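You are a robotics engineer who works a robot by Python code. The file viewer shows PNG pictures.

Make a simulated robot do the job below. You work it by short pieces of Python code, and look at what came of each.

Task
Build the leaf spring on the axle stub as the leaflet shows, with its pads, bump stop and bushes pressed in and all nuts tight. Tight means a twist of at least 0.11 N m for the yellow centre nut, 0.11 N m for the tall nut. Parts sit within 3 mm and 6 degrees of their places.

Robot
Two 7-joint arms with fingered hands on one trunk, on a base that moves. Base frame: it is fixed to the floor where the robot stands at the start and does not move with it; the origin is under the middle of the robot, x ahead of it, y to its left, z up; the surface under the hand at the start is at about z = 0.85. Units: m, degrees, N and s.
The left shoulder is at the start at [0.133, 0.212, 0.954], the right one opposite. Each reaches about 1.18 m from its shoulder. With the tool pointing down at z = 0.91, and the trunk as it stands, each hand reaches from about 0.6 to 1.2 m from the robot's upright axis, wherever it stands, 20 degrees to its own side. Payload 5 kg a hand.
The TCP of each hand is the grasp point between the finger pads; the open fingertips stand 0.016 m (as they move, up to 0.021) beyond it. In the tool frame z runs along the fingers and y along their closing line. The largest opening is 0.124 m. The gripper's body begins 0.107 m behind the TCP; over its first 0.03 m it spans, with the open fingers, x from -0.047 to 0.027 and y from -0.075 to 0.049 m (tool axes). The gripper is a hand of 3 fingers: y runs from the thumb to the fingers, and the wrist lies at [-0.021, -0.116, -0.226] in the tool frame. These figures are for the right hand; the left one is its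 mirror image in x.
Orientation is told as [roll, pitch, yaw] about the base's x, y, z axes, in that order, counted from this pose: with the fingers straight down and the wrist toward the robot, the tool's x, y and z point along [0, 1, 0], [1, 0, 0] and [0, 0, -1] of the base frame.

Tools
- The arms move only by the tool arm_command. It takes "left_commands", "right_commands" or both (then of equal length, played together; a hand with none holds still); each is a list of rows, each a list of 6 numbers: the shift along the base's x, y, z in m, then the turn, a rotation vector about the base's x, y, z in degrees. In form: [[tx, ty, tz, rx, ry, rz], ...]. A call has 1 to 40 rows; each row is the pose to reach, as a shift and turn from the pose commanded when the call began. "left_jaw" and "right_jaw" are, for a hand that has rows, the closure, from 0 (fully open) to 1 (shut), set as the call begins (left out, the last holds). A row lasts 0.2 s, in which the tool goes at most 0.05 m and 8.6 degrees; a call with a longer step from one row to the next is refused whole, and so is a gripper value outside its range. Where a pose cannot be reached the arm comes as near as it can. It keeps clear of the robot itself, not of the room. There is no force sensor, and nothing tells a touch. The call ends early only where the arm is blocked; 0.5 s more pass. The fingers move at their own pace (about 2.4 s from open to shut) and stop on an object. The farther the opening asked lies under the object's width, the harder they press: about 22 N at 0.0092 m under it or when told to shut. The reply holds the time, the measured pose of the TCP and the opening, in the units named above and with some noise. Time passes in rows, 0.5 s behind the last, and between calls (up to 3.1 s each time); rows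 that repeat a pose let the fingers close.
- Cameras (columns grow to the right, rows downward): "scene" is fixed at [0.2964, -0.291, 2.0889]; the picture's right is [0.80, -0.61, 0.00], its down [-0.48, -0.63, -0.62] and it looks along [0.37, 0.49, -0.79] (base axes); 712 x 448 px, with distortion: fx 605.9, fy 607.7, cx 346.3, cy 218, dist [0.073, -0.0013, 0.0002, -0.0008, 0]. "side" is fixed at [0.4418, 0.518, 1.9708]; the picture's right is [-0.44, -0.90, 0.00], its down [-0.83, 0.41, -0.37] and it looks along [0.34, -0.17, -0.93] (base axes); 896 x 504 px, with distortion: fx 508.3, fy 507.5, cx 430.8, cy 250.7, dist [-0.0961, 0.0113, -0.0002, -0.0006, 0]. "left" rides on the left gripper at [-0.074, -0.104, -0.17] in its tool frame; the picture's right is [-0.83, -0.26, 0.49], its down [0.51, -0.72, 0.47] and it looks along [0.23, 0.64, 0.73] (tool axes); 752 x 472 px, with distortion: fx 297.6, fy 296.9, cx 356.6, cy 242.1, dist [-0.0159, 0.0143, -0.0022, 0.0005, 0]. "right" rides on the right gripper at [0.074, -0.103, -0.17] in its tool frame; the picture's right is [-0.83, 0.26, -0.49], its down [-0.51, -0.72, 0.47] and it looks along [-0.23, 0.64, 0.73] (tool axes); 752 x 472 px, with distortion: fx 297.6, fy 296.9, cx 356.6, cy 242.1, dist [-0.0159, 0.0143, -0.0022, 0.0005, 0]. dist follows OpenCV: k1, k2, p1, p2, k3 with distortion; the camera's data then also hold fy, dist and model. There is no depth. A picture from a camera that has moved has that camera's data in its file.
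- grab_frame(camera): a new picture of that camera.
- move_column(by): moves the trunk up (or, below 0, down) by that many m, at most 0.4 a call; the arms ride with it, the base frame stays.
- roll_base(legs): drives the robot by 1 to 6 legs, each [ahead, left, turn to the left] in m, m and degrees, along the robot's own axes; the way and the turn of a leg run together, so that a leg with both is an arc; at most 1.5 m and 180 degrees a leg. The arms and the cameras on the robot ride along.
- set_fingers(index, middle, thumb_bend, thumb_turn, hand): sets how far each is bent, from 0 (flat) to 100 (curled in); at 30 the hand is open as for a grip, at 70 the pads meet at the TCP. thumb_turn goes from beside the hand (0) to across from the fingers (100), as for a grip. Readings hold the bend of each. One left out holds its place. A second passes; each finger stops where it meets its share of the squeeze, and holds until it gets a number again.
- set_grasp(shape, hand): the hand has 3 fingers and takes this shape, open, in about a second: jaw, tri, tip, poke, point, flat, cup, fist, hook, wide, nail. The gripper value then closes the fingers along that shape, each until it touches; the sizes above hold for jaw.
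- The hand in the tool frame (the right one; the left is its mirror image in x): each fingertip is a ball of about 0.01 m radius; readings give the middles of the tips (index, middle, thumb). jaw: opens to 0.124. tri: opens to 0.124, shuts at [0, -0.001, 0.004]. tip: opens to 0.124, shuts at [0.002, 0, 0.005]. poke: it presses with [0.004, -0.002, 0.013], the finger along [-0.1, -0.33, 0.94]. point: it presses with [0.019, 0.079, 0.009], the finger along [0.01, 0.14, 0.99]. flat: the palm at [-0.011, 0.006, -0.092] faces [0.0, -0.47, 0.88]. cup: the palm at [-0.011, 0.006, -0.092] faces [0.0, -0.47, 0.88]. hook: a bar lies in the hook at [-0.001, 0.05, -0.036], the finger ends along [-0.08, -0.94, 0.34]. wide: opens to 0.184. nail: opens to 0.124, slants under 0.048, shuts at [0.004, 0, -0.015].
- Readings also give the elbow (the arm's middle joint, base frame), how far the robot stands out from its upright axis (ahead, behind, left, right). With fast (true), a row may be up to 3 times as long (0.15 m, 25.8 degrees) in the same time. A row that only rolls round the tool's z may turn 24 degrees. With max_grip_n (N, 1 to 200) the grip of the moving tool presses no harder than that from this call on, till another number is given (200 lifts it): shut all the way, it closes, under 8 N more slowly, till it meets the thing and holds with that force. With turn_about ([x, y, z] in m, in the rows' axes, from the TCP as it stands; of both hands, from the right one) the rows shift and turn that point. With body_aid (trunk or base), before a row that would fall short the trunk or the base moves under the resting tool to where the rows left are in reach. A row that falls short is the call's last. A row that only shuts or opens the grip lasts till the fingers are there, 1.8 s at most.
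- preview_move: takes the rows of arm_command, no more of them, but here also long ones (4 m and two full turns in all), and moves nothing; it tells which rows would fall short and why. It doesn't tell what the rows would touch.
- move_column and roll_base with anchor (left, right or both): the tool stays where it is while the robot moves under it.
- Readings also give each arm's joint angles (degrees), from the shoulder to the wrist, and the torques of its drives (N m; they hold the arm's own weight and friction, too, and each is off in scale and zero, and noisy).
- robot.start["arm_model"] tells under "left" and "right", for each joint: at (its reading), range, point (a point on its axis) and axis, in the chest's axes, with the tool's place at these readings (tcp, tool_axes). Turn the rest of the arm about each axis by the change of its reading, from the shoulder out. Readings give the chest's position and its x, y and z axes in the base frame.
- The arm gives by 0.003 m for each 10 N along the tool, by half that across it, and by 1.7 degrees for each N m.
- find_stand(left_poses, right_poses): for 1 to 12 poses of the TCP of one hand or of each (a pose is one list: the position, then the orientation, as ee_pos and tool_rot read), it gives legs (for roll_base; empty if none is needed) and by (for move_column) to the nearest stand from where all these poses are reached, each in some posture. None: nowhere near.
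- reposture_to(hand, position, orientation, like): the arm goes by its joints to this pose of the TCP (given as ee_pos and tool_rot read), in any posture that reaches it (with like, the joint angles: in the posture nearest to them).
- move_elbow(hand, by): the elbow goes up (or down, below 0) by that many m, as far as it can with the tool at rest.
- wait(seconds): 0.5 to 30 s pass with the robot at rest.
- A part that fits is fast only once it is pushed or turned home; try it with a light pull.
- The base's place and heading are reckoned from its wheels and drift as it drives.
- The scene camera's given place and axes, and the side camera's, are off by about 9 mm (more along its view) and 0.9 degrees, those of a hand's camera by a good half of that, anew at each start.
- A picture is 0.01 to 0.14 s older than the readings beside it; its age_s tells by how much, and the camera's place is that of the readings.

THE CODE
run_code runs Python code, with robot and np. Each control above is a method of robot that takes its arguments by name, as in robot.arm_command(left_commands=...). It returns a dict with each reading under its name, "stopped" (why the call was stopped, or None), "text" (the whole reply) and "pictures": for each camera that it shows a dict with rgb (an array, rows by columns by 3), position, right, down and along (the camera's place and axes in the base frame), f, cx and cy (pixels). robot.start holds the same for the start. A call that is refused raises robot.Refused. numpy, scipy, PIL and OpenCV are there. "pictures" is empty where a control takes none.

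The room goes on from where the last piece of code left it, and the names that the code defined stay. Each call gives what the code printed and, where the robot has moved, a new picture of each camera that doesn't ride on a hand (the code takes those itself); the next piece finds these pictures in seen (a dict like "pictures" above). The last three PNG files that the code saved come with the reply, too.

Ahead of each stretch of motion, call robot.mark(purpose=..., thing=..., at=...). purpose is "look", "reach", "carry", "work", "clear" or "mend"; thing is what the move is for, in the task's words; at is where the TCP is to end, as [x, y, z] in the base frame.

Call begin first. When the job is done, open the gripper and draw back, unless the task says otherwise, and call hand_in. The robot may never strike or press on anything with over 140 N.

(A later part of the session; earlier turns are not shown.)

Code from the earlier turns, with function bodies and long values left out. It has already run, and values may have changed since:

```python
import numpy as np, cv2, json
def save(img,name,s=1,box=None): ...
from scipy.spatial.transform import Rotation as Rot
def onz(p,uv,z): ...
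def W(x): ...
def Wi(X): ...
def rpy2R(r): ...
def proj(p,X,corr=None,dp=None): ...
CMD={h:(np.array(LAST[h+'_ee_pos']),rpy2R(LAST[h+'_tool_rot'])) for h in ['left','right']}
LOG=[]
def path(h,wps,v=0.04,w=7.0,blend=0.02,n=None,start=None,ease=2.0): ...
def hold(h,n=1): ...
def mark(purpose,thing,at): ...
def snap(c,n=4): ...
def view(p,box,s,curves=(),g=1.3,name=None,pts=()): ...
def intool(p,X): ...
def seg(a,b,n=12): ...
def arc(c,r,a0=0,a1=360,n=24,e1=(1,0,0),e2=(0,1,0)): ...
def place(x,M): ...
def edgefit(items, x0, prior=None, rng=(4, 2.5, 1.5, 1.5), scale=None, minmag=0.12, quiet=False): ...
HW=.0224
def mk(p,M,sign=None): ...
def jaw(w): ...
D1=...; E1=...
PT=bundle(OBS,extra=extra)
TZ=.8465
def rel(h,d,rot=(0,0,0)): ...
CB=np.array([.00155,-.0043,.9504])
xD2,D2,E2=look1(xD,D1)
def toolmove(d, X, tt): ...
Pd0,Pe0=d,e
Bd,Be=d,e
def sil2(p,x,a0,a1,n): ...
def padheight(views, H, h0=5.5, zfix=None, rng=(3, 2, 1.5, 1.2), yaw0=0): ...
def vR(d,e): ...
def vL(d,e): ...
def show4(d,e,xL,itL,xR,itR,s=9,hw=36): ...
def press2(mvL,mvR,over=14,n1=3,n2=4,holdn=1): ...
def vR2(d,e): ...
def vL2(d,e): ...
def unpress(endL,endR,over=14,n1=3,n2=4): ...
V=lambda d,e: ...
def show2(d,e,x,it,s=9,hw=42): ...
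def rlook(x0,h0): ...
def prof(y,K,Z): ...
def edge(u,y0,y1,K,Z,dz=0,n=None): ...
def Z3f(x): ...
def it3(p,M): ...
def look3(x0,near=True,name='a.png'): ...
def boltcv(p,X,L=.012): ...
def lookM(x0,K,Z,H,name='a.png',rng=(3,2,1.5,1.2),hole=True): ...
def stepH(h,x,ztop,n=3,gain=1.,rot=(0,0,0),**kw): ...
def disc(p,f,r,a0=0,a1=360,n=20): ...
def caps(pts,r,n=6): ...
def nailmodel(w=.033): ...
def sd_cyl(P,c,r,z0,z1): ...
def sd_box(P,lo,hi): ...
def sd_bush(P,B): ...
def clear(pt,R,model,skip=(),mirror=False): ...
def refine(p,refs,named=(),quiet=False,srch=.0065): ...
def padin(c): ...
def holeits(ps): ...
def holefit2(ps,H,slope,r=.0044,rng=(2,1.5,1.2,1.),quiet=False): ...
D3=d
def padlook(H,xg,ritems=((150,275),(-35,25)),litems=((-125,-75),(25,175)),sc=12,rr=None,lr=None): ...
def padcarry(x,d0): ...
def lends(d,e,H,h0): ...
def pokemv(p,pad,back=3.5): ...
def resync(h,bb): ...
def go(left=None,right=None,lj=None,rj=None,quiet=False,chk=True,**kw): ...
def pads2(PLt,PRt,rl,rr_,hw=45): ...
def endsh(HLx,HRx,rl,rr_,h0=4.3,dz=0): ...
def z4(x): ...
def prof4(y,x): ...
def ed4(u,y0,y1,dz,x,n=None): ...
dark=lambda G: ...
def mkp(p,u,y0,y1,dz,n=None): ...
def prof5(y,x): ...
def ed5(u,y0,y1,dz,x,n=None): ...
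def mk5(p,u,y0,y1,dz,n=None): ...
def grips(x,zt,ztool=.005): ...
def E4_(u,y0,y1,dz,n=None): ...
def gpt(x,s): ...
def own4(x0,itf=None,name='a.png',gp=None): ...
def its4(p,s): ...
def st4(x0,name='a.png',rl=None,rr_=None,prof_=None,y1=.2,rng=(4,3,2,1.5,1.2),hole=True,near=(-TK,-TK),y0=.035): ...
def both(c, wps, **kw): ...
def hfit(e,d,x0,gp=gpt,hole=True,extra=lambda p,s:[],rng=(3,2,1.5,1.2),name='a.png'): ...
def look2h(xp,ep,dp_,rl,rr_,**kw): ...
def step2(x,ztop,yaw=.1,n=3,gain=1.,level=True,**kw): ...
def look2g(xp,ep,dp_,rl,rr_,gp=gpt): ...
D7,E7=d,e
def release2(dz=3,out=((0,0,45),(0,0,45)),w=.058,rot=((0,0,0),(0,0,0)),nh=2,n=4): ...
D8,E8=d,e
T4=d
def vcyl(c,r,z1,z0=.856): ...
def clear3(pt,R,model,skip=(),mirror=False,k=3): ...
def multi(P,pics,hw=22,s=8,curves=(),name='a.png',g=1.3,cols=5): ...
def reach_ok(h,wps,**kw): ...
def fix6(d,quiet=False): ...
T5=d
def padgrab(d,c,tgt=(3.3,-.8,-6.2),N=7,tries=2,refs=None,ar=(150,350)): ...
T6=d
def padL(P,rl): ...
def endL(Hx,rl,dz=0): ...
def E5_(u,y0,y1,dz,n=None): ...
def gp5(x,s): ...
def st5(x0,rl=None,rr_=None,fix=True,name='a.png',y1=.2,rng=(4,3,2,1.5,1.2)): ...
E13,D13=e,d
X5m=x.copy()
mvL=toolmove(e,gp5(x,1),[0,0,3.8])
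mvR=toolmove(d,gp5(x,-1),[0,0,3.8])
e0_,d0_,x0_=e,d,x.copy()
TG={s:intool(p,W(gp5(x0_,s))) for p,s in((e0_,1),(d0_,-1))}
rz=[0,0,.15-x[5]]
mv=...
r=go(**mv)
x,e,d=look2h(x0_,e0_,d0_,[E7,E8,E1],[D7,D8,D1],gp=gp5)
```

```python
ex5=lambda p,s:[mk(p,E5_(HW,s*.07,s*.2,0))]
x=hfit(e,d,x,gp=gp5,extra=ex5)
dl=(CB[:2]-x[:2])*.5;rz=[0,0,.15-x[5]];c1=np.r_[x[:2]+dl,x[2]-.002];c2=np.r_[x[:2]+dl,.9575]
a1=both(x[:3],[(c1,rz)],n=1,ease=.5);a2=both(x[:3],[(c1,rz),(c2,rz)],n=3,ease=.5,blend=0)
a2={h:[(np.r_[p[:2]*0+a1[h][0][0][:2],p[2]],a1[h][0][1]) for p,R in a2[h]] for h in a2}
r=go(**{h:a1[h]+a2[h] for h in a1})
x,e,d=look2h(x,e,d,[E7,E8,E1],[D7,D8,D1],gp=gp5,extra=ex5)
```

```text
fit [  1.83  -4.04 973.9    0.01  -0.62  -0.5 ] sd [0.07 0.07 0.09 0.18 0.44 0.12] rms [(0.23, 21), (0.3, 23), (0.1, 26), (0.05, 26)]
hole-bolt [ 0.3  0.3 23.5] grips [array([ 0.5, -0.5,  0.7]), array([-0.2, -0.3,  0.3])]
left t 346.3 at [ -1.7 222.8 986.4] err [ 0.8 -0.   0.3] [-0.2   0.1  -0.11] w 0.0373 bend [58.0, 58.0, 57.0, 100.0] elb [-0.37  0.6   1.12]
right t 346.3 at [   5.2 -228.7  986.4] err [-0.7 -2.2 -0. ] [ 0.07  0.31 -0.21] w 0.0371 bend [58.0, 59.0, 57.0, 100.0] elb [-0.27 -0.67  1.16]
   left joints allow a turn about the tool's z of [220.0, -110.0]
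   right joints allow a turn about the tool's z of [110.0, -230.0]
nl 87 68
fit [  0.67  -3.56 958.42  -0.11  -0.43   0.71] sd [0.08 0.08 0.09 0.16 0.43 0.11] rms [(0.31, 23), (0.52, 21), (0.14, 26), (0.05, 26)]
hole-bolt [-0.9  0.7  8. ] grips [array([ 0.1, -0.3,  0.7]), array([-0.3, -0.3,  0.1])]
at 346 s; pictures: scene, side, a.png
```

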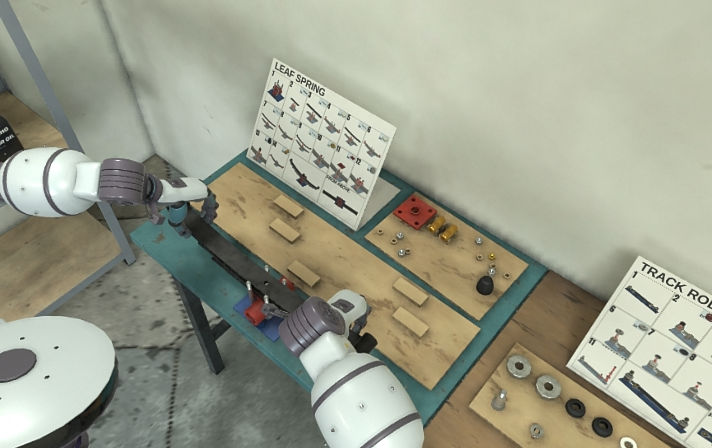

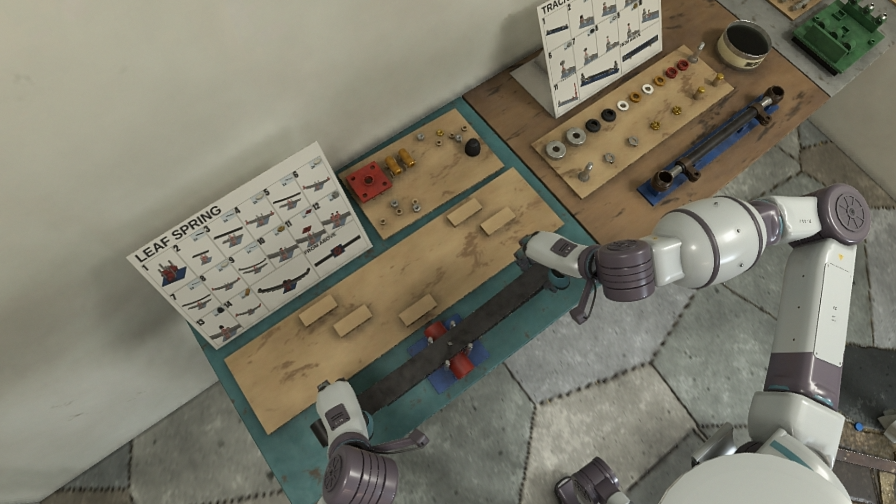

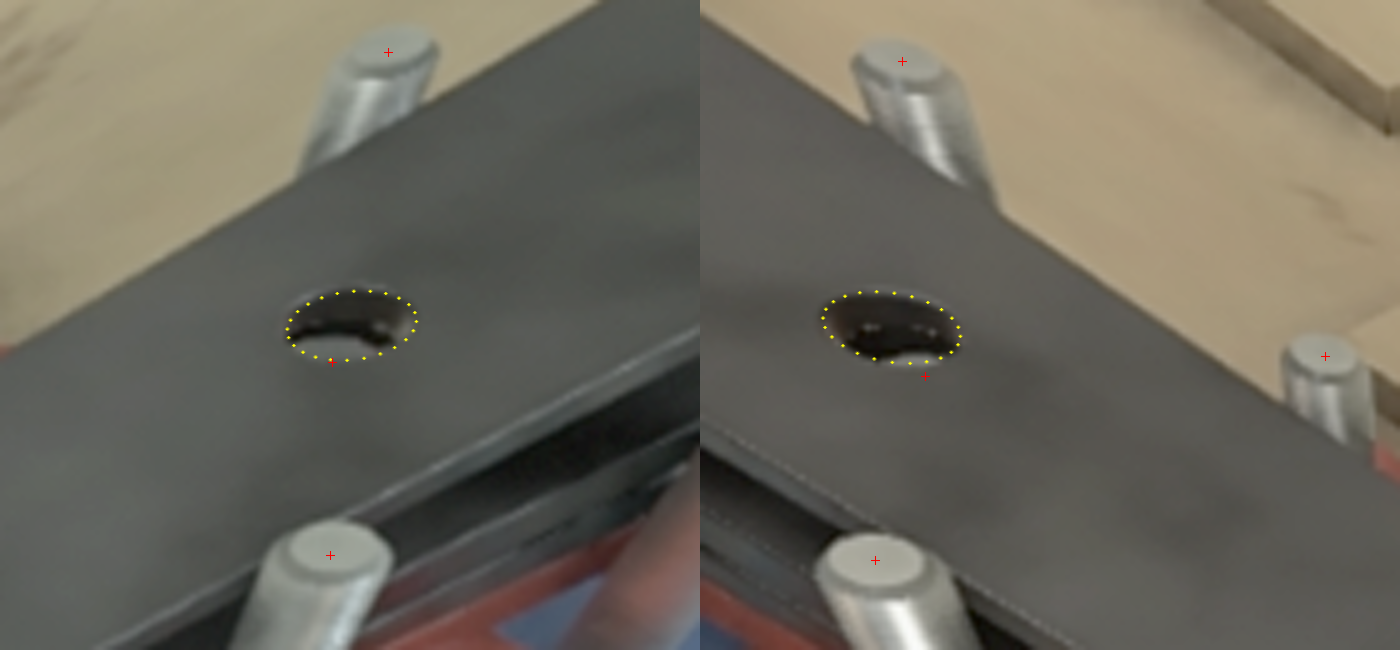

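```python
def latdown(x,dl,rz,z,dz1=-.001,n=3):
    c1=np.r_[x[:2]+dl,x[2]+dz1];a1=both(x[:3],[(c1,rz)],n=1,ease=.5)
    return {h:a1[h]+path(h,[(Wi(a1[h][0][0])+[0,0,z-c1[2]],a1[h][0][1])],n=n,ease=.5,start=a1[h][0]) for h in a1}
r=go(**latdown(x,(CB[:2]-x[:2])*.85,[0,0,-.35],.9465))
x,e,d=look2g(x,e,d,[E7,E8,E1],[D7,D8,D1]);print([(l[1]['left_joint torques'][0],l[1]['right_joint torques'][0]) for l in LOG[-3:]])
```

```text
left t 347.5 at [ -1.  223.4 975.9] err [-0.7  1.2  1.8] [-0.2   0.1   0.14] w 0.0373 bend [58.0, 58.0, 57.0, 100.0] elb [-0.37  0.6   1.11]
right t 347.5 at [   3.5 -229.5  973.7] err [-1.8 -2.4 -0.8] [0.07 0.31 0.14] w 0.0371 bend [58.0, 59.0, 57.0, 100.0] elb [-0.26 -0.67  1.15]
   left joints allow a turn about the tool's z of [220.0, -110.0]
   right joints allow a turn about the tool's z of [110.0, -230.0]
by the hands [-0.7 -0.3 -3.8] [-0.1  -0.43  0.67]
[(30.01, 29.0), (28.36, 29.4), (28.58, 29.11)]
at 347 s; pictures: scene, side, a.png
```

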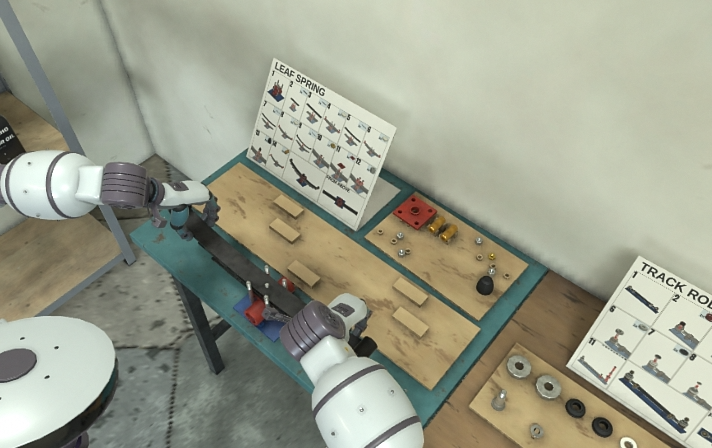

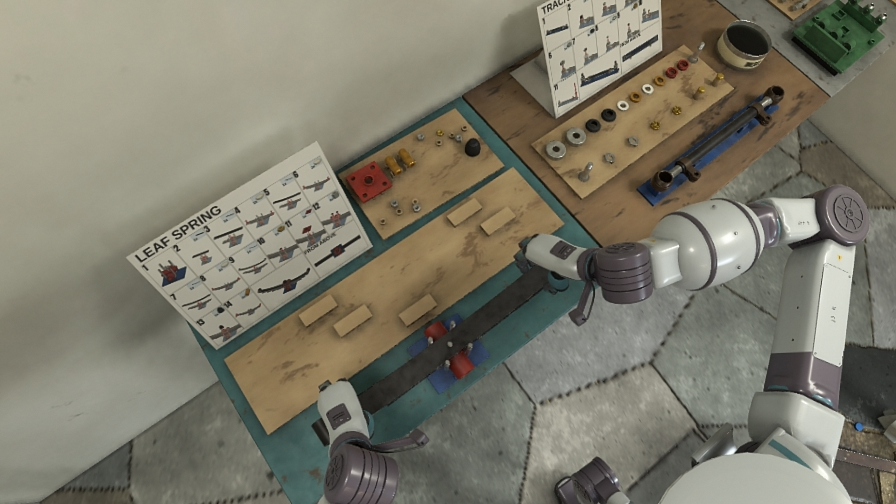

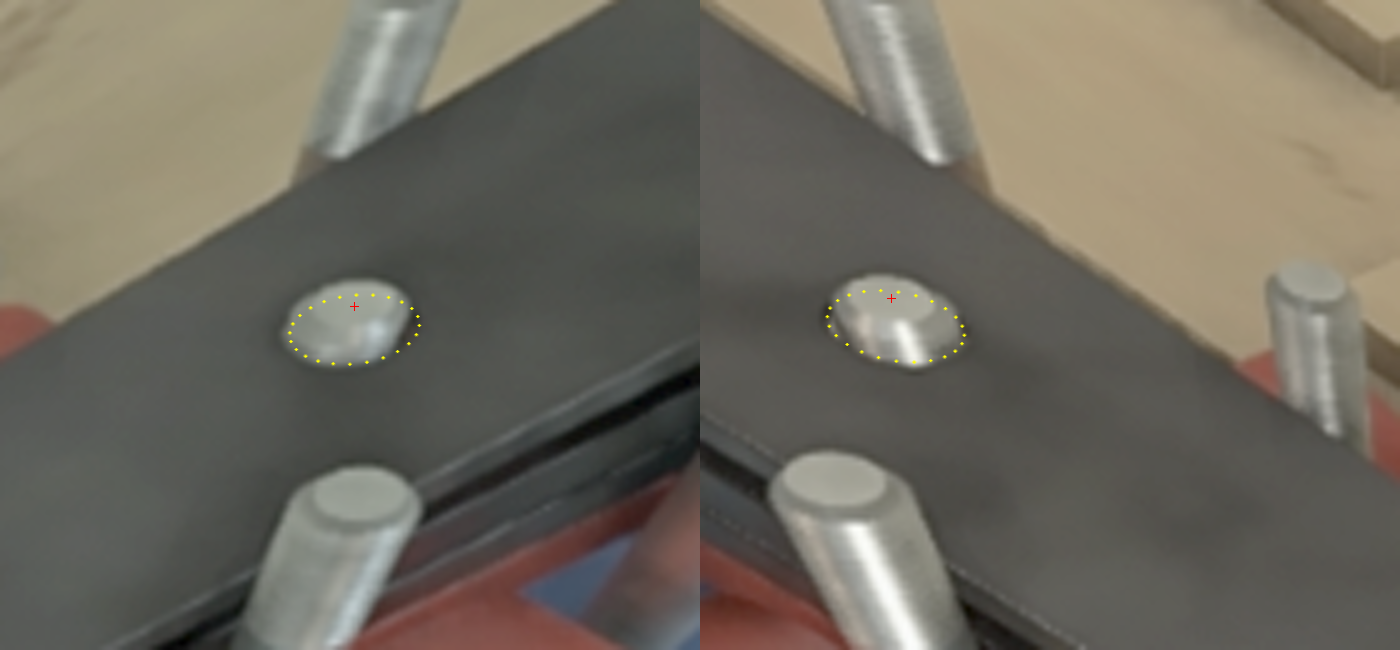

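```python
x=hfit(e,d,x,gp=gp5,extra=ex5,hole=False)
dy=np.clip((.2-x[5])*.8,-.4,.4);print(dy)
r=go(**latdown(x,(CB[:2]-x[:2])*.7,[0,0,dy],.9338,n=3))
d=snap('right',6);e=snap('left',6);refine(e,[E7,E8,E1],['uNL'],quiet=True);refine(d,[D7,D8,D1],['uNL'],quiet=True)
x=hfit(e,d,np.r_[x[:2],.937,x[3:6]],gp=gp5,extra=ex5,hole=False);print([(l[1]['left_joint torques'][0],l[1]['right_joint torques'][0]) for l in LOG[-3:]])
save(np.vstack([e['rgb'],d['rgb']]),'b.png',1.4)
```

```text
Traceback (most recent call last):
  File "code243", line 1, in <module>
    x=hfit(e,d,x,gp=gp5,extra=ex5,hole=False)
  File "code205", line 3, in hfit
    it=[mk(p,arc([0,0,0],.0056,*( (0,360) if hole is True else hole[k]))) for k,p in enumerate((e,d))]*(hole is not False)+extra(e,1)+extra(d,-1)
                                                               ~~~~^^^
TypeError: 'bool' object is not subscriptable
at 347 s; pictures: none, as the robot has not moved
```

```python
def hfit(e,d,x0,gp=gpt,hole=True,extra=lambda p,s:[],rng=(3,2,1.5,1.2),name='a.png'):
    it=([mk(p,arc([0,0,0],.0056)) for p in(e,d)] if hole else [])+extra(e,1)+extra(d,-1)
    pr=lambda x:np.r_[np.concatenate([(intool(p,W(gp(x,s)))-TG[s])/.0008 for p,s in((e,1),(d,-1))]),x[4]/1.]
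    x=edgefit(it,x0[:6],prior=pr,rng=rng)
    print('hole-bolt',np.round((x[:3]-CB)*1000,1),'grips',[np.round((intool(p,W(gp(x,s)))-TG[s])*1000,1) for p,s in((e,1),(d,-1))])
    ims=[]
    for p in(e,d):
        c=np.round(proj(p,W(x[:3])));x0b=int(np.clip(c[0]-70,0,752-140));ims.append(view(p,(x0b,c[1]-65,x0b+140,c[1]+65),5,[i[1](x) for i in it if i[0] is p]+[place(x,arc([0,0,0],.0056))],g=1.7,pts=[PT[n] for n in PT if n[0]=='u']+[W(CB)]))
    save(np.hstack(ims),name);return x
x=hfit(e,d,x,gp=gp5,extra=ex5,hole=False)
dy=np.clip((.2-x[5])*.8,-.4,.4);print(dy)
r=go(**latdown(x,np.clip((CB[:2]-x[:2])*.7,-.0006,.0006),[0,0,dy],.9338,n=3))
d=snap('right',6);e=snap('left',6);refine(e,[E7,E8,E1],['uNL'],quiet=True);refine(d,[D7,D8,D1],['uNL'],quiet=True)
x=hfit(e,d,np.r_[x[:2],.937,x[3:6]],gp=gp5,extra=ex5,hole=False);print([(l[1]['left_joint torques'][0],l[1]['right_joint torques'][0]) for l in LOG[-3:]])
save(np.vstack([e['rgb'],d['rgb']]),'b.png',1.4)
```

```text
fit [  0.75  -4.35 946.8    0.05  -0.56   0.5 ] sd [0.44 0.59 0.66 0.17 0.53 0.11] rms [(0.09, 26), (0.08, 26)]
hole-bolt [-0.8 -0.1 -3.6] grips [array([ 0.1, -0.8,  0.4]), array([ 0.2, -0.3,  0.2])]
-0.24061619950948782
left t 348.7 at [  1.2 221.9 965.6] err [ 0.  -0.3  4.5] [-0.   -0.1   0.18] w 0.0378 bend [58.0, 59.0, 57.0, 100.0] elb [-0.37  0.6   1.11]
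right t 348.7 at [   3.  -229.2  965.7] err [-1.9 -2.1  4.2] [ 0.19  0.12 -0.22] w 0.0378 bend [58.0, 59.0, 57.0, 100.0] elb [-0.26 -0.68  1.15]
   left joints allow a turn about the tool's z of [230.0, -110.0]
   right joints allow a turn about the tool's z of [100.0, -230.0]
fit [  1.62  -3.91 937.94  -0.14  -1.05   0.22] sd [0.35 0.59 0.52 0.13 0.56 0.09] rms [(0.09, 26), (0.1, 26)]
hole-bolt [  0.1   0.4 -12.5] grips [array([ 0.2, -0.3,  0.2]), array([ 0.1, -0.1,  0. ])]
[(28.36, 29.4), (28.58, 29.11), (23.67, 24.67)]
at 349 s; pictures: scene, side, a.png, b.png
```

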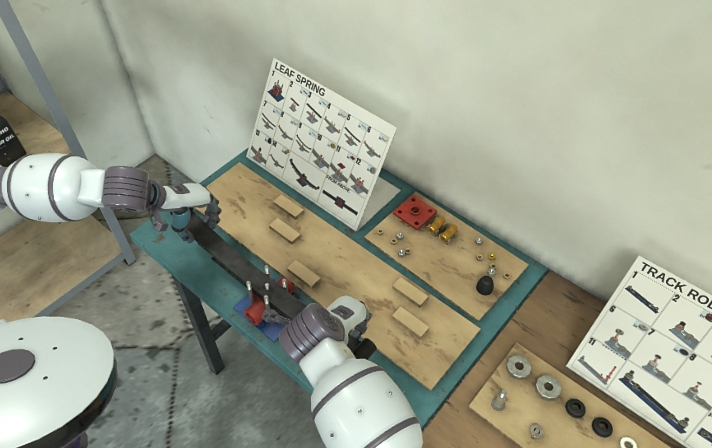

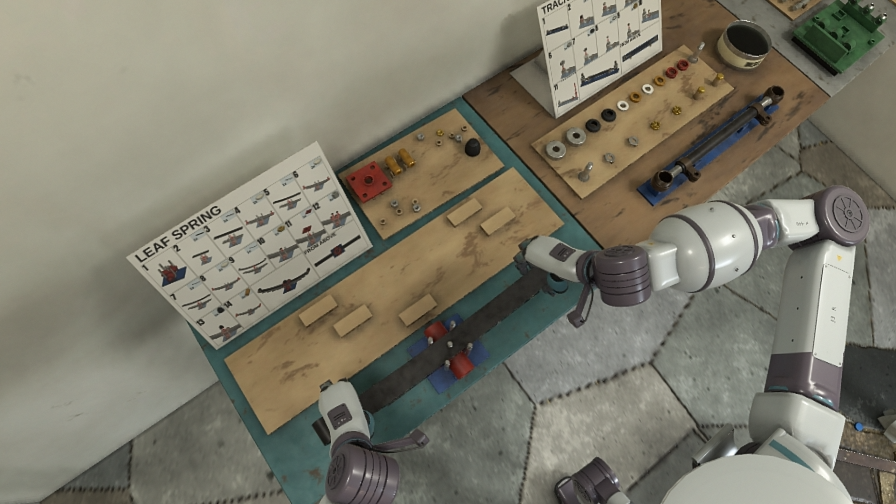

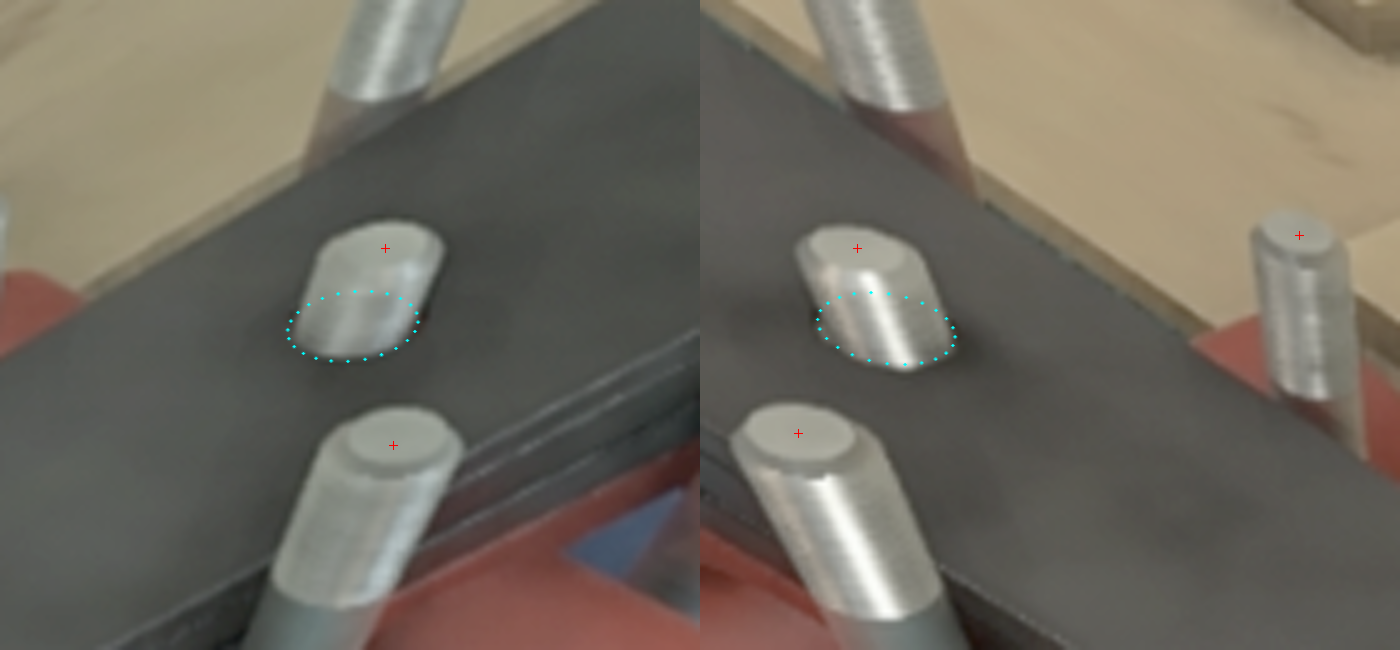

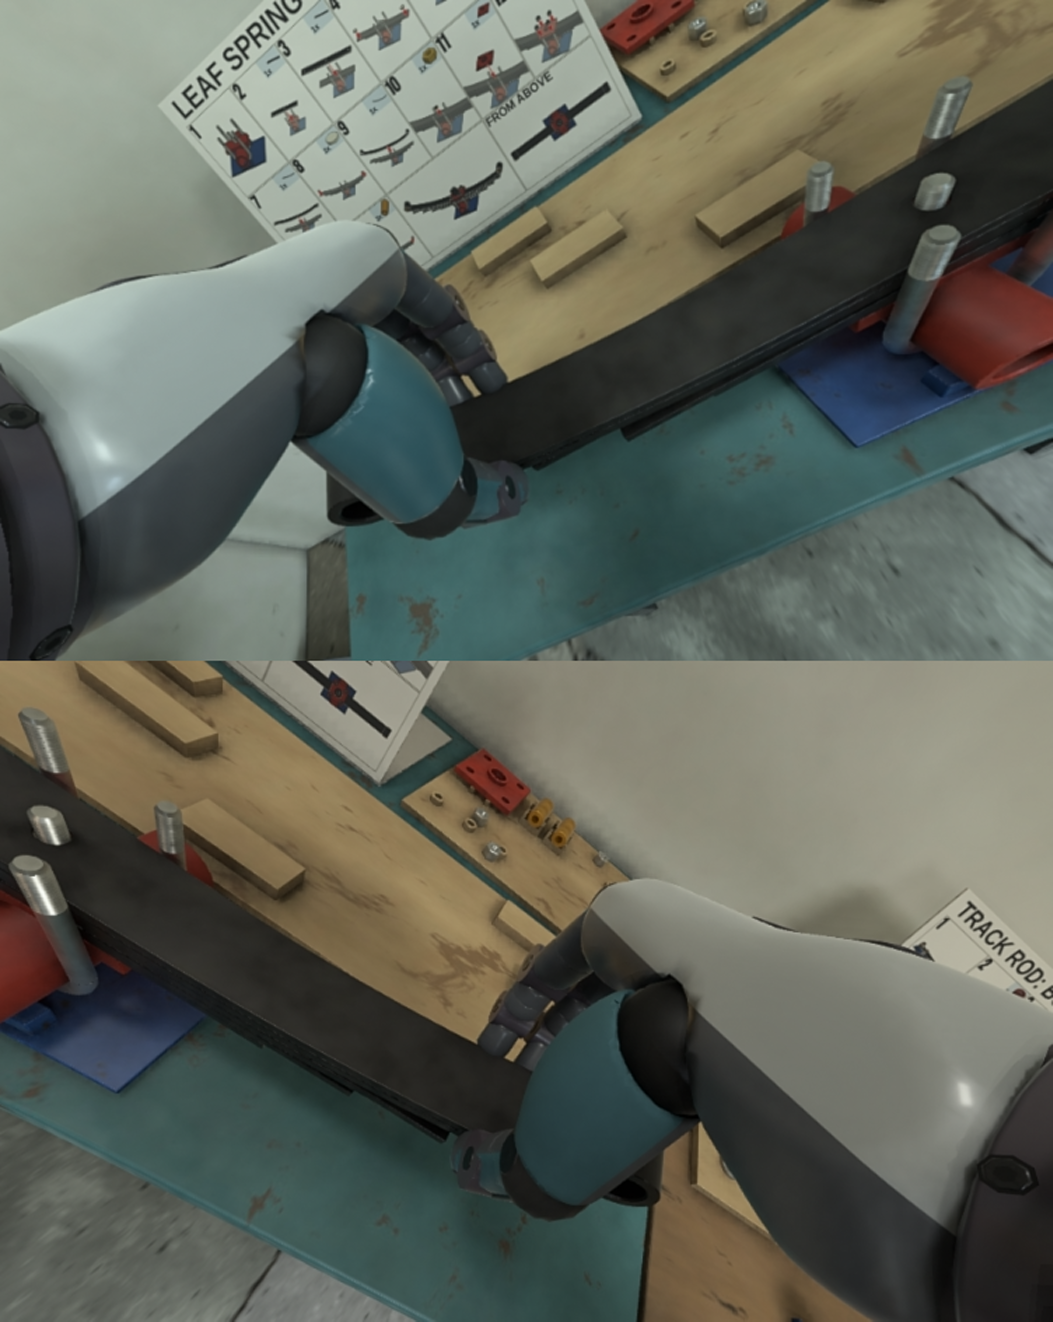

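```python
D14,E14=d,e;x5s=x.copy()
mark('clear','main leaf',Wi(CMD['right'][0])+[0.01,0.005,.08])
o={}
for h,s in(('left',1),('right',-1)):
    a=path(h,[rel(h,[0,0,2])],n=2,ease=.5);o[h]=a+a[-1:]+path(h,[rel(h,[0,0,40]),rel(h,[12,-s*6,82],(0,0,-s*6))],n=5,ease=1,start=a[-1],blend=.015)
r=go(**o,lj=jaw(.058),rj=jaw(.058))
d=snap('right',8);e=snap('left',8);refine(d,[D14,D8,D1],['uNL']);refine(e,[E14,E8,E1],['uNL']);D15,E15=d,e
it=[]
for p,s in((e,1),(d,-1)): it+=[mk(p,E5_(HW,s*.05,s*.22,0))]
x=edgefit(it+[mk(p,arc([0,0,0],.0056,a0,a0+110,8)) for p,a0 in((e,80),(d,170))],x5s,prior=lambda x:[x[4]/.1,(x[0]-CB[0])/.0003,(x[1]-CB[1])/.0003]);X5s=x
save(np.vstack([e['rgb'],d['rgb']]),'b.png',1.4)
```

```text
left t 351.5 at [  11.1  216.2 1041.9] err [-2.1 -0.1 -1.2] [-0.18  0.13  0.18] w 0.0577 bend [51.0, 51.0, 51.0, 100.0] elb [-0.35  0.59  1.13]
right t 351.5 at [  14.3 -223.6 1042.8] err [-2.6 -2.4 -0.7] [ 0.08  0.12 -0.32] w 0.0584 bend [51.0, 51.0, 51.0, 100.0] elb [-0.26 -0.67  1.18]
   left joints allow a turn about the tool's z of [210.0, -120.0]
   right joints allow a turn about the tool's z of [120.0, -220.0]
right refined n 54 / 57 dp [-1.8 -1.6  0.4] [-0.07 -0.01  0.15] med res 0.09
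left refined n 78 / 86 dp [-0.8  0.8  0.5] [-0.    0.06 -0.04] med res 0.16
fit [  1.56  -4.56 938.03  -1.68  -0.01  -0.49] sd [0.15 0.31 0.29 4.45 0.1  2.05] rms [(0.08, 33), (0.09, 33), (0.2, 8), (0.25, 8)]
at 351 s; pictures: scene, side, b.png
```

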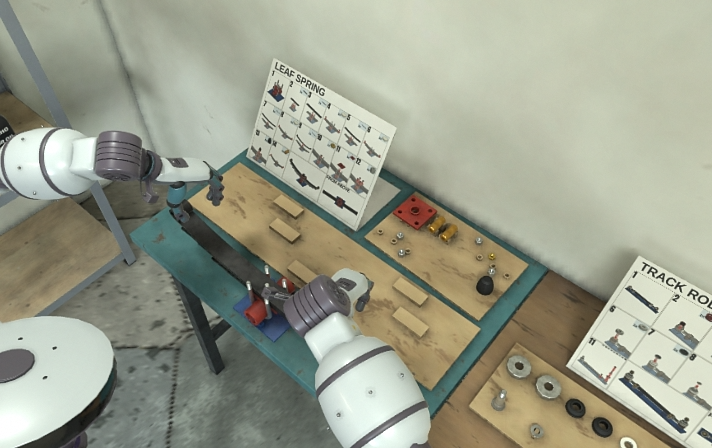

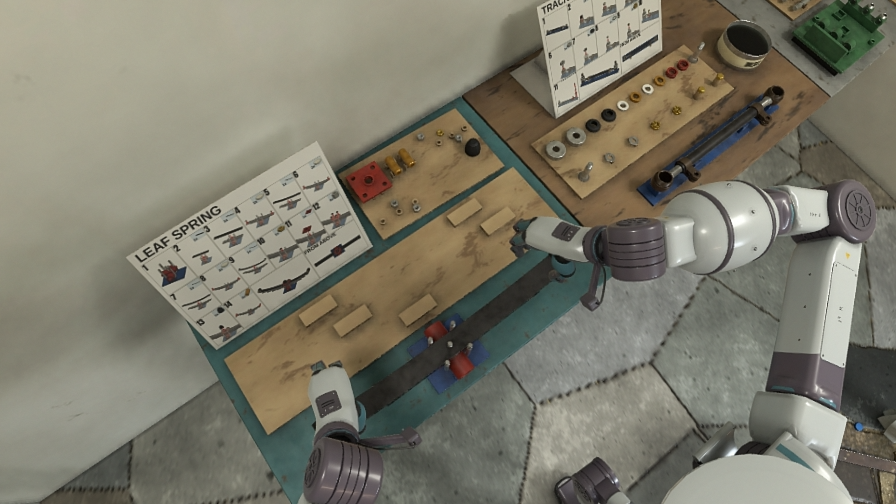

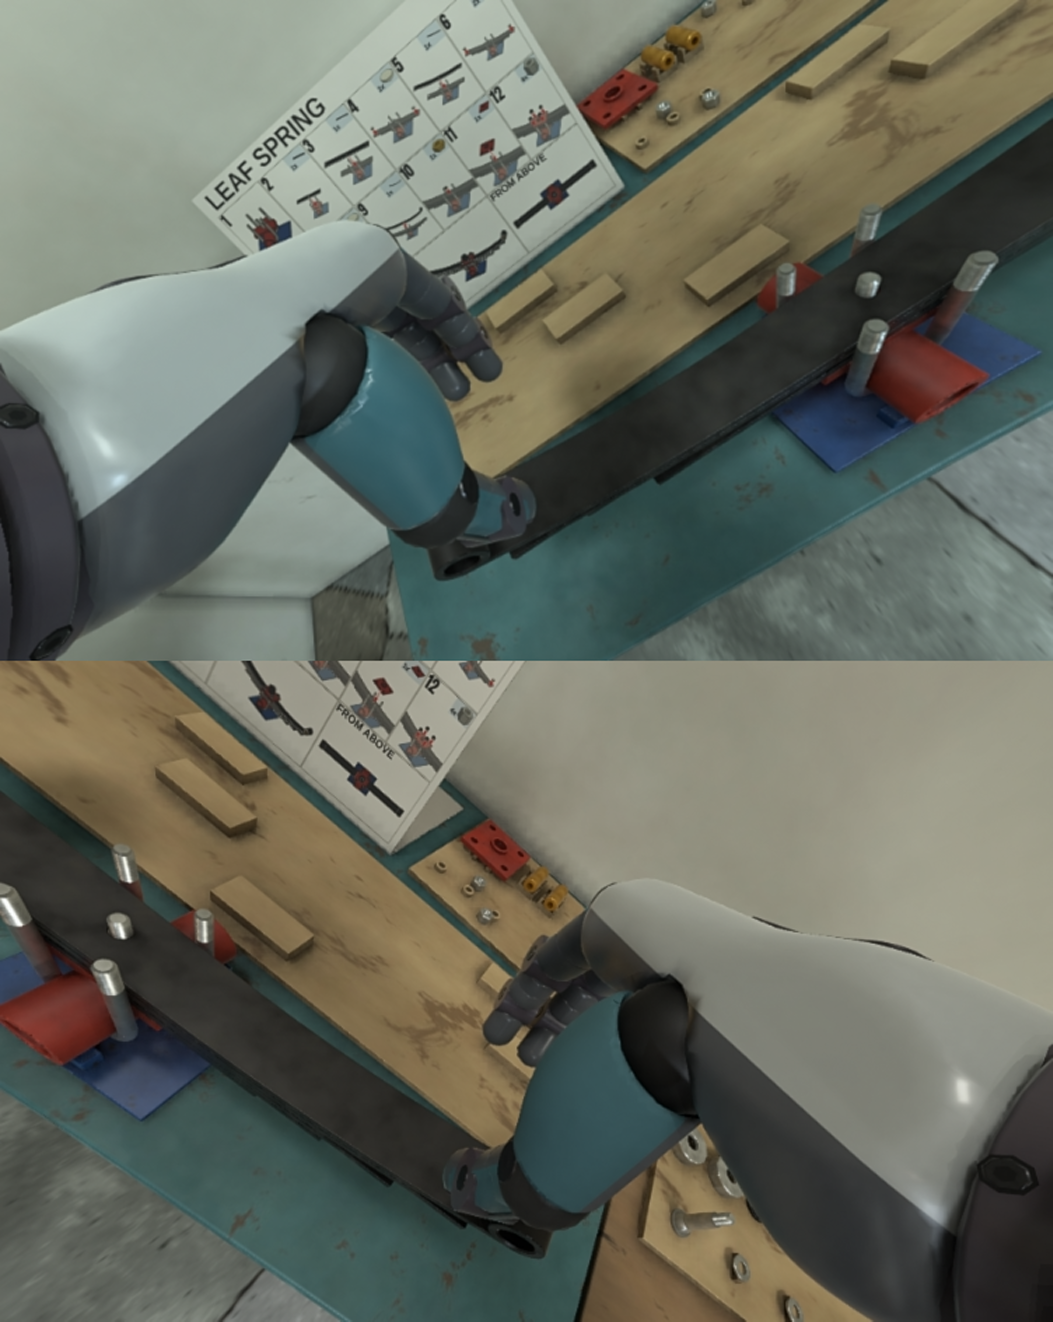

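```python
pics={k:v for k,v in globals().items() if isinstance(v,dict) and 'rgb' in v and 'cam' in v}
for k,v in pics.items():
    if v['cam'] in('left','right') and 'rd' in v:
        o='left' if v['cam']=='right' else 'right';rd=v['rd']
        if o+'_ee_pos' in rd:
            c=proj(v,np.array(rd[o+'_ee_pos']));dist=np.linalg.norm(np.array(rd[o+'_ee_pos'])-v['position'])
            if 0<c[0]<752 and 0<c[1]<472 and (np.array(rd[o+'_ee_pos'])-v['position'])@v['along']>0: print(k,v['cam'],rd['clock'],rd[o+'_shape'],rd[o+'_gripper_width'],np.round(c),round(dist,2))
```

```text
E1 left 30.6 jaw 0.0376 [575.  80.] 0.31
E2 left 32.1 jaw 0.0383 [576.  95.] 0.32
D3 right 222.1 jaw 0.0578 [264.  39.] 0.27
E3 left 222.1 nail 0.0108 [545. 163.] 0.3
E4 left 240.6 nail 0.0102 [522.  51.] 0.52
E9 left 300.6 nail 0.0116 [538. 169.] 0.3
Pd0 right 136.1 jaw 0.0597 [204.  46.] 0.28
Pe0 left 136.1 nail 0.0326 [525. 116.] 0.3
Be left 156.2 poke 0.0001 [538.  60.] 0.4
Pe1 left 170.9 nail 0.015 [542.  85.] 0.42
Ae left 176.2 nail 0.0398 [536.  58.] 0.4
Rd right 197.0 jaw 0.0368 [259.  49.] 0.62
D9 right 300.6 jaw 0.059 [263.  33.] 0.26
E10 left 318.5 nail 0.0124 [538.  21.] 0.61
at 351 s; pictures: none, as the robot has not moved
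```

```python
def otherpose(p):
    o='left' if p['cam']=='right' else 'right';rd=p['rd'];return np.array(rd[o+'_ee_pos']),rpy2R(rd[o+'_tool_rot']),np.array(rd[o+'_fingertips'])
def gridview(p,xp=0,box=None,s=5,ys=np.arange(-60,61,10),zs=np.arange(-60,11,10)):
    pos,R,F=otherpose(p);G=np.array([[xp,y/1000,z/1000] for y in ys for z in zs]);c=np.round(proj(p,pos))
    return view(p,box or (c[0]-90,max(0,c[1]-95),c[0]+90,max(0,c[1]-95)+130),s,[pos+G@R.T],pts=list(pos+F@R.T),g=1.6)
save(np.hstack([gridview(E2,.0),gridview(Be,.004,s=5)]),'a.png')
save(np.hstack([gridview(Pd0,0),gridview(D3,0)]),'b.png')
```

```text
at 351 s; pictures: a.png, b.png
```

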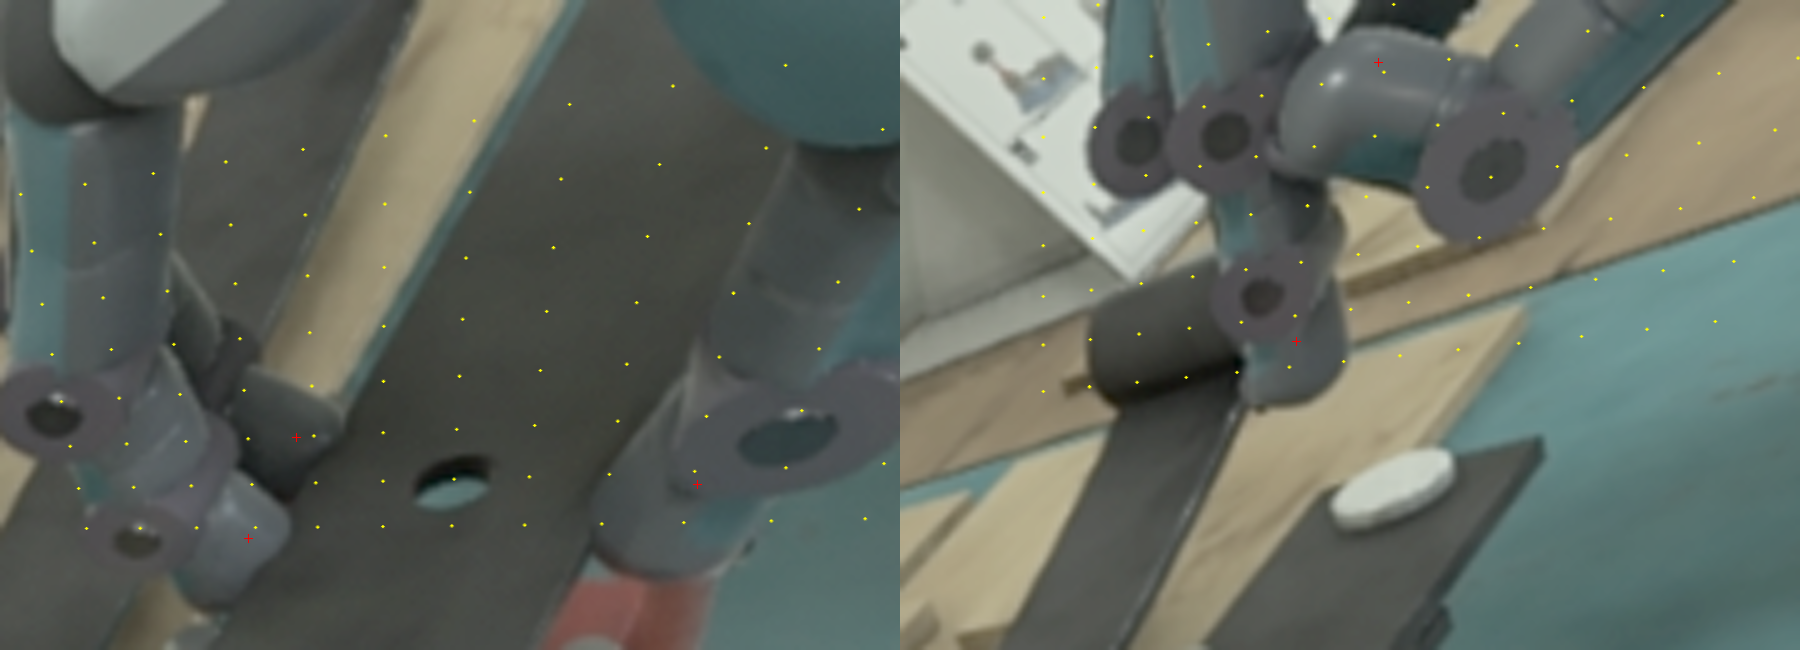

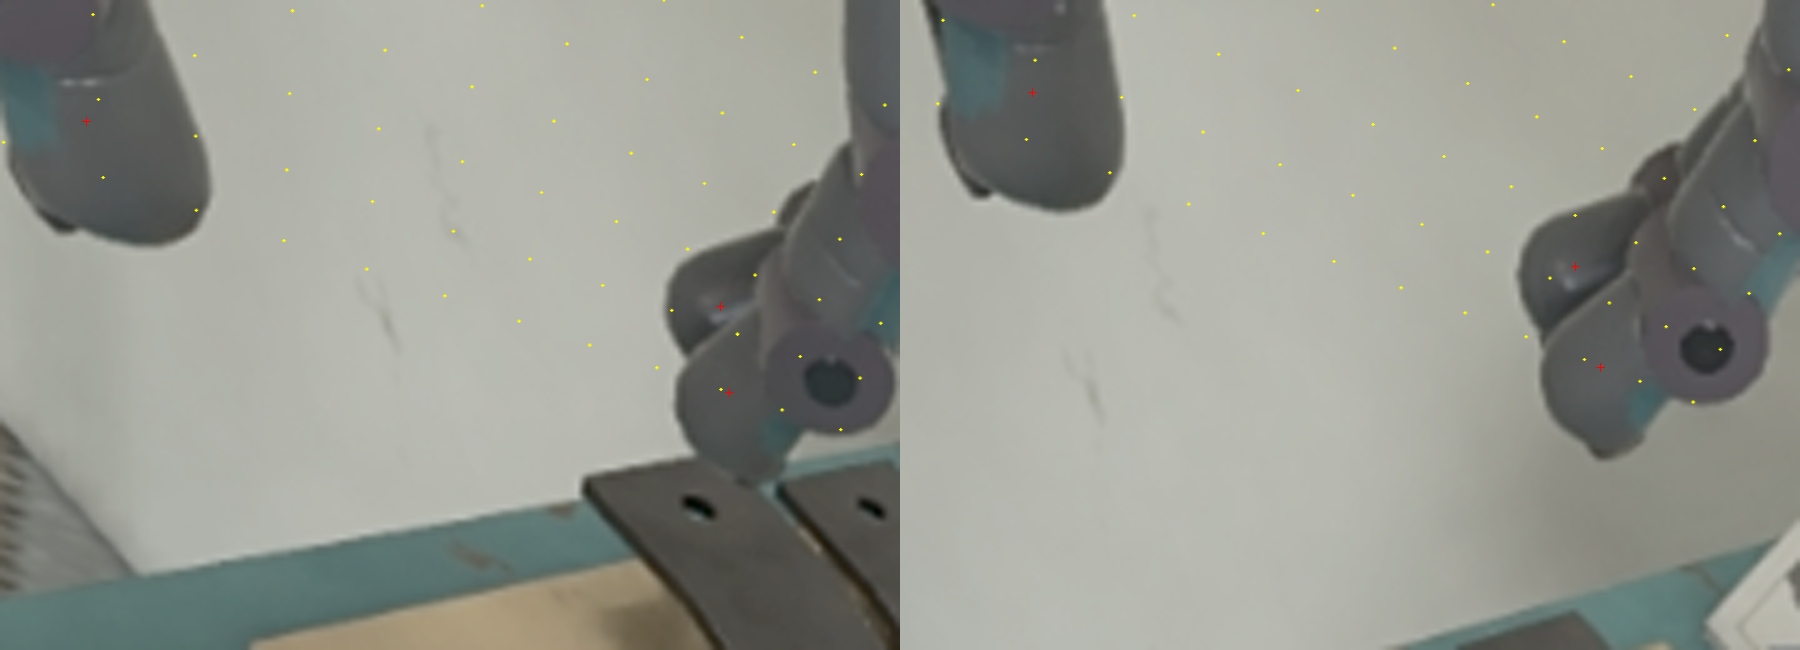

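```python
def hexpts(c,af,ang,z):
    a=np.radians(ang+30+60*np.arange(6));return np.c_[c[0]+af/np.sqrt(3)*np.cos(a),c[1]+af/np.sqrt(3)*np.sin(a),np.full(6,z)]
def hexsil(p,c,af,ang,h,tilt=(0,0),n=5,a0=0,a1=360,idx=None):
    # outline of a hex prism: top centre c, flats' normal at ang; returns list of index pairs or the segments
    V=np.vstack([hexpts([0,0],af,ang,0),hexpts([0,0],af,ang,-h)]);X=W(np.array(c)+V@Rot.from_rotvec(np.radians([*tilt,0])).as_matrix().T)
    if idx is None:
        uv=proj(p,X);hh=cv2.convexHull(uv.astype(np.float32),returnPoints=False)[:,0];cc=uv.mean(0);out=[]
        for i,j in zip(hh,np.roll(hh,-1)):
            m=(uv[i]+uv[j])/2-cc;an=(np.degrees(np.arctan2(m[1],m[0]))-a0)%360
            if np.linalg.norm(uv[i]-uv[j])>3.5 and an<=a1-a0: out.append((i,j))
        return out
    i,j=idx;return seg(X[i]+.2*(X[j]-X[i]),X[i]+.8*(X[j]-X[i]),n)
def nutfit(views,x0,af=None,h=None,z0=None,rng=(2.5,2,1.5,1.2),quiet=False,tilt=False,prior=None):
    # x=[u,v,ztop,ang,af,h,(tu,tv)]
    x=np.array(x0,float)
    for rg in(rng[:2],rng[2:]):
        its=[]
        for p,*ar in views:
            for a in(ar or[(0,360)]):
                for ij in hexsil(p,x[:3],x[4],x[3],x[5],x[6:8] if tilt else(0,0),a0=a[0],a1=a[1]):
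                    its.append((p,lambda x,p=p,ij=ij:hexsil(p,x[:3],x[4],x[3],x[5],x[6:8] if tilt else(0,0),idx=ij)))
        pr=lambda x:([(x[4]-af)/2e-5] if af else [])+([(x[5]-h)/2e-5] if h else [])+([(x[2]-x[5]-z0)/5e-5] if z0 else [])+(list(prior(x)) if prior else [])+[0]
        x=edgefit(its,x,prior=pr,rng=rg,scale=[1e-3]*3+[1,1e-3,1e-3]+[1,1]*tilt,quiet=True,minmag=.08)
    if not quiet: print('nut',np.round(x[:3]*1000,1),'ang',round(x[3]%60,1),'af,h',np.round(x[4:6]*1000,1),np.round(x[6:],1))
    return x,its
def shownut(x,its,s=9,hw=22,name='a.png'):
    ps=[];[ps.append(i[0]) for i in its if not any(i[0] is q for q in ps)]
    return multi(x[:3]-[0,0,x[5]/2],ps,hw=hw,s=s,curves=lambda p:[i[1](x) for i in its if i[0] is p],name=name,g=1.4)
ny,its=nutfit([(T5,),(T6,)],[.4655,-.3255,.864,28,.0165,.008],z0=.856,rng=(3,2,1.5,1.2));a=shownut(ny,its,name=None)
n3,its=nutfit([(T5,),(T4,)],[.484,-.275,.870,28,.0165,.014],z0=.856,rng=(3,2,1.5,1.2));b2=shownut(n3,its,name=None)
save(np.hstack([a,b2]),'a.png')
```

```text
nut [ 467.4 -325.2  861.4] ang 9.7 af,h [17.   5.4] []
nut [ 484.7 -274.6  868.5] ang 23.7 af,h [16.3 12.5] []
at 351 s; pictures: a.png
```

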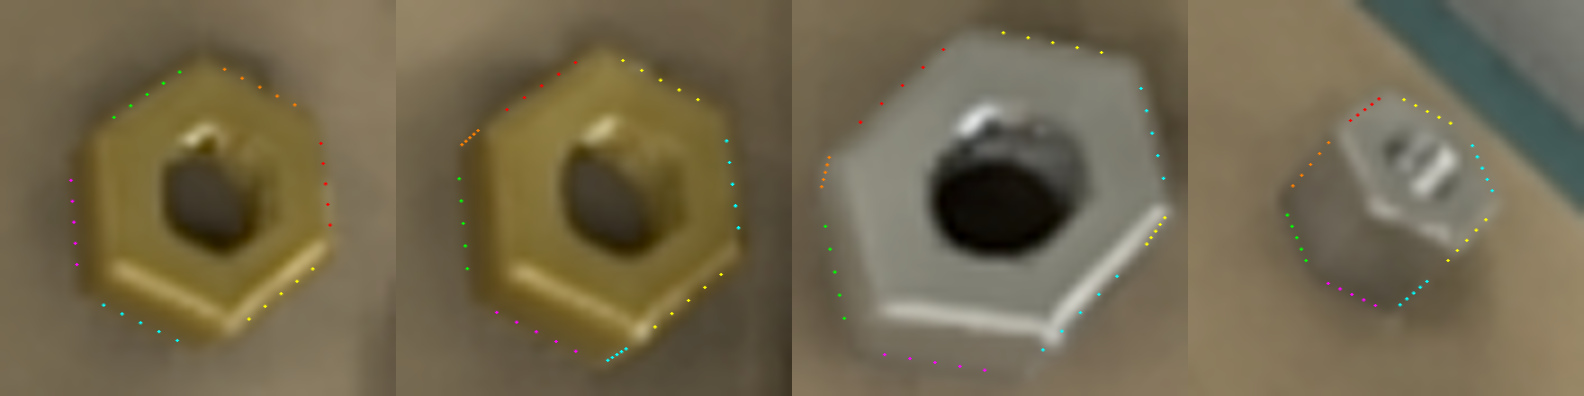

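```python
s_=snap('side',12);sc_=snap('scene',12)
def wallimg(p,u,v0,v1,z0,z1,res=.002):
    V,Z=np.meshgrid(np.arange(v1,v0,-res),np.arange(z1,z0,-res));uv=proj(p,W(np.c_[np.full(V.size,u),V.ravel(),Z.ravel()])).astype(np.float32)
    g=np.log(p['rgb'].astype(np.float32).mean(2)+5);ok=(uv[:,0]>2)&(uv[:,1]>2)&(uv[:,0]<g.shape[1]-3)&(uv[:,1]<g.shape[0]-3)
    return cv2.remap(g,uv[:,0].reshape(V.shape),uv[:,1].reshape(V.shape),cv2.INTER_CUBIC),ok.reshape(V.shape)
reg=(-.55,-.08,.875,1.2)
for pa,pb in((sc_,D15),(sc_,s_),(s_,D15),(D15,T4),(sc_,T4)):
    o=[]
    for u in np.arange(.525,.566,.003):
        a,ma=wallimg(pa,u,*reg);b_,mb=wallimg(pb,u,*reg);A=cv2.GaussianBlur(a,(0,0),1.5)-cv2.GaussianBlur(a,(0,0),7);B=cv2.GaussianBlur(b_,(0,0),1.5)-cv2.GaussianBlur(b_,(0,0),7)
        m=cv2.erode((ma&mb&(np.abs(A)<.03)&(np.abs(B)<.03)).astype(np.uint8),np.ones((21,21),np.uint8))>0
        o.append(np.corrcoef(A[m],B[m])[0,1] if m.sum()>300 else np.nan)
    print(np.round(o,2),m.sum())
ims=[]
for p in(sc_,s_,D15):
    a,m=wallimg(p,.54,*reg);A=cv2.GaussianBlur(a,(0,0),1)-cv2.GaussianBlur(a,(0,0),9);ims.append(np.clip(128+A*m*4000,0,255).astype(np.uint8))
save(np.hstack(ims),'a.png',2.4)
print([np.round(Wi(onz(T5,np.array(q)/2,TZ))*1000) for q in((5,641),(340,560),(720,455))])
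```

```text
[0.21 0.28 0.35 0.41 0.49 0.54 0.56 0.54 0.47 0.38 0.28 0.19 0.14 0.08] 26384
[0.21 0.28 0.36 0.5  0.64 0.69 0.72 0.66 0.57 0.47 0.42 0.36 0.3  0.26] 31191
[0.11 0.19 0.28 0.44 0.48 0.54 0.53 0.45 0.34 0.2  0.11 0.06 0.03 0.03] 20741
[0.37 0.41 0.42 0.44 0.42 0.42 0.46 0.46 0.48 0.48 0.42 0.42 0.51 0.6 ] 2465
[ 0.27  0.26  0.21  0.48  0.57  0.51  0.45  0.33  0.23  0.11  0.02 -0.04  0.06 -0.03] 4063
[array([ 538., -206.,  846.]), array([ 537., -275.,  846.]), array([ 540., -442.,  846.])]
at 351 s; pictures: a.png
```

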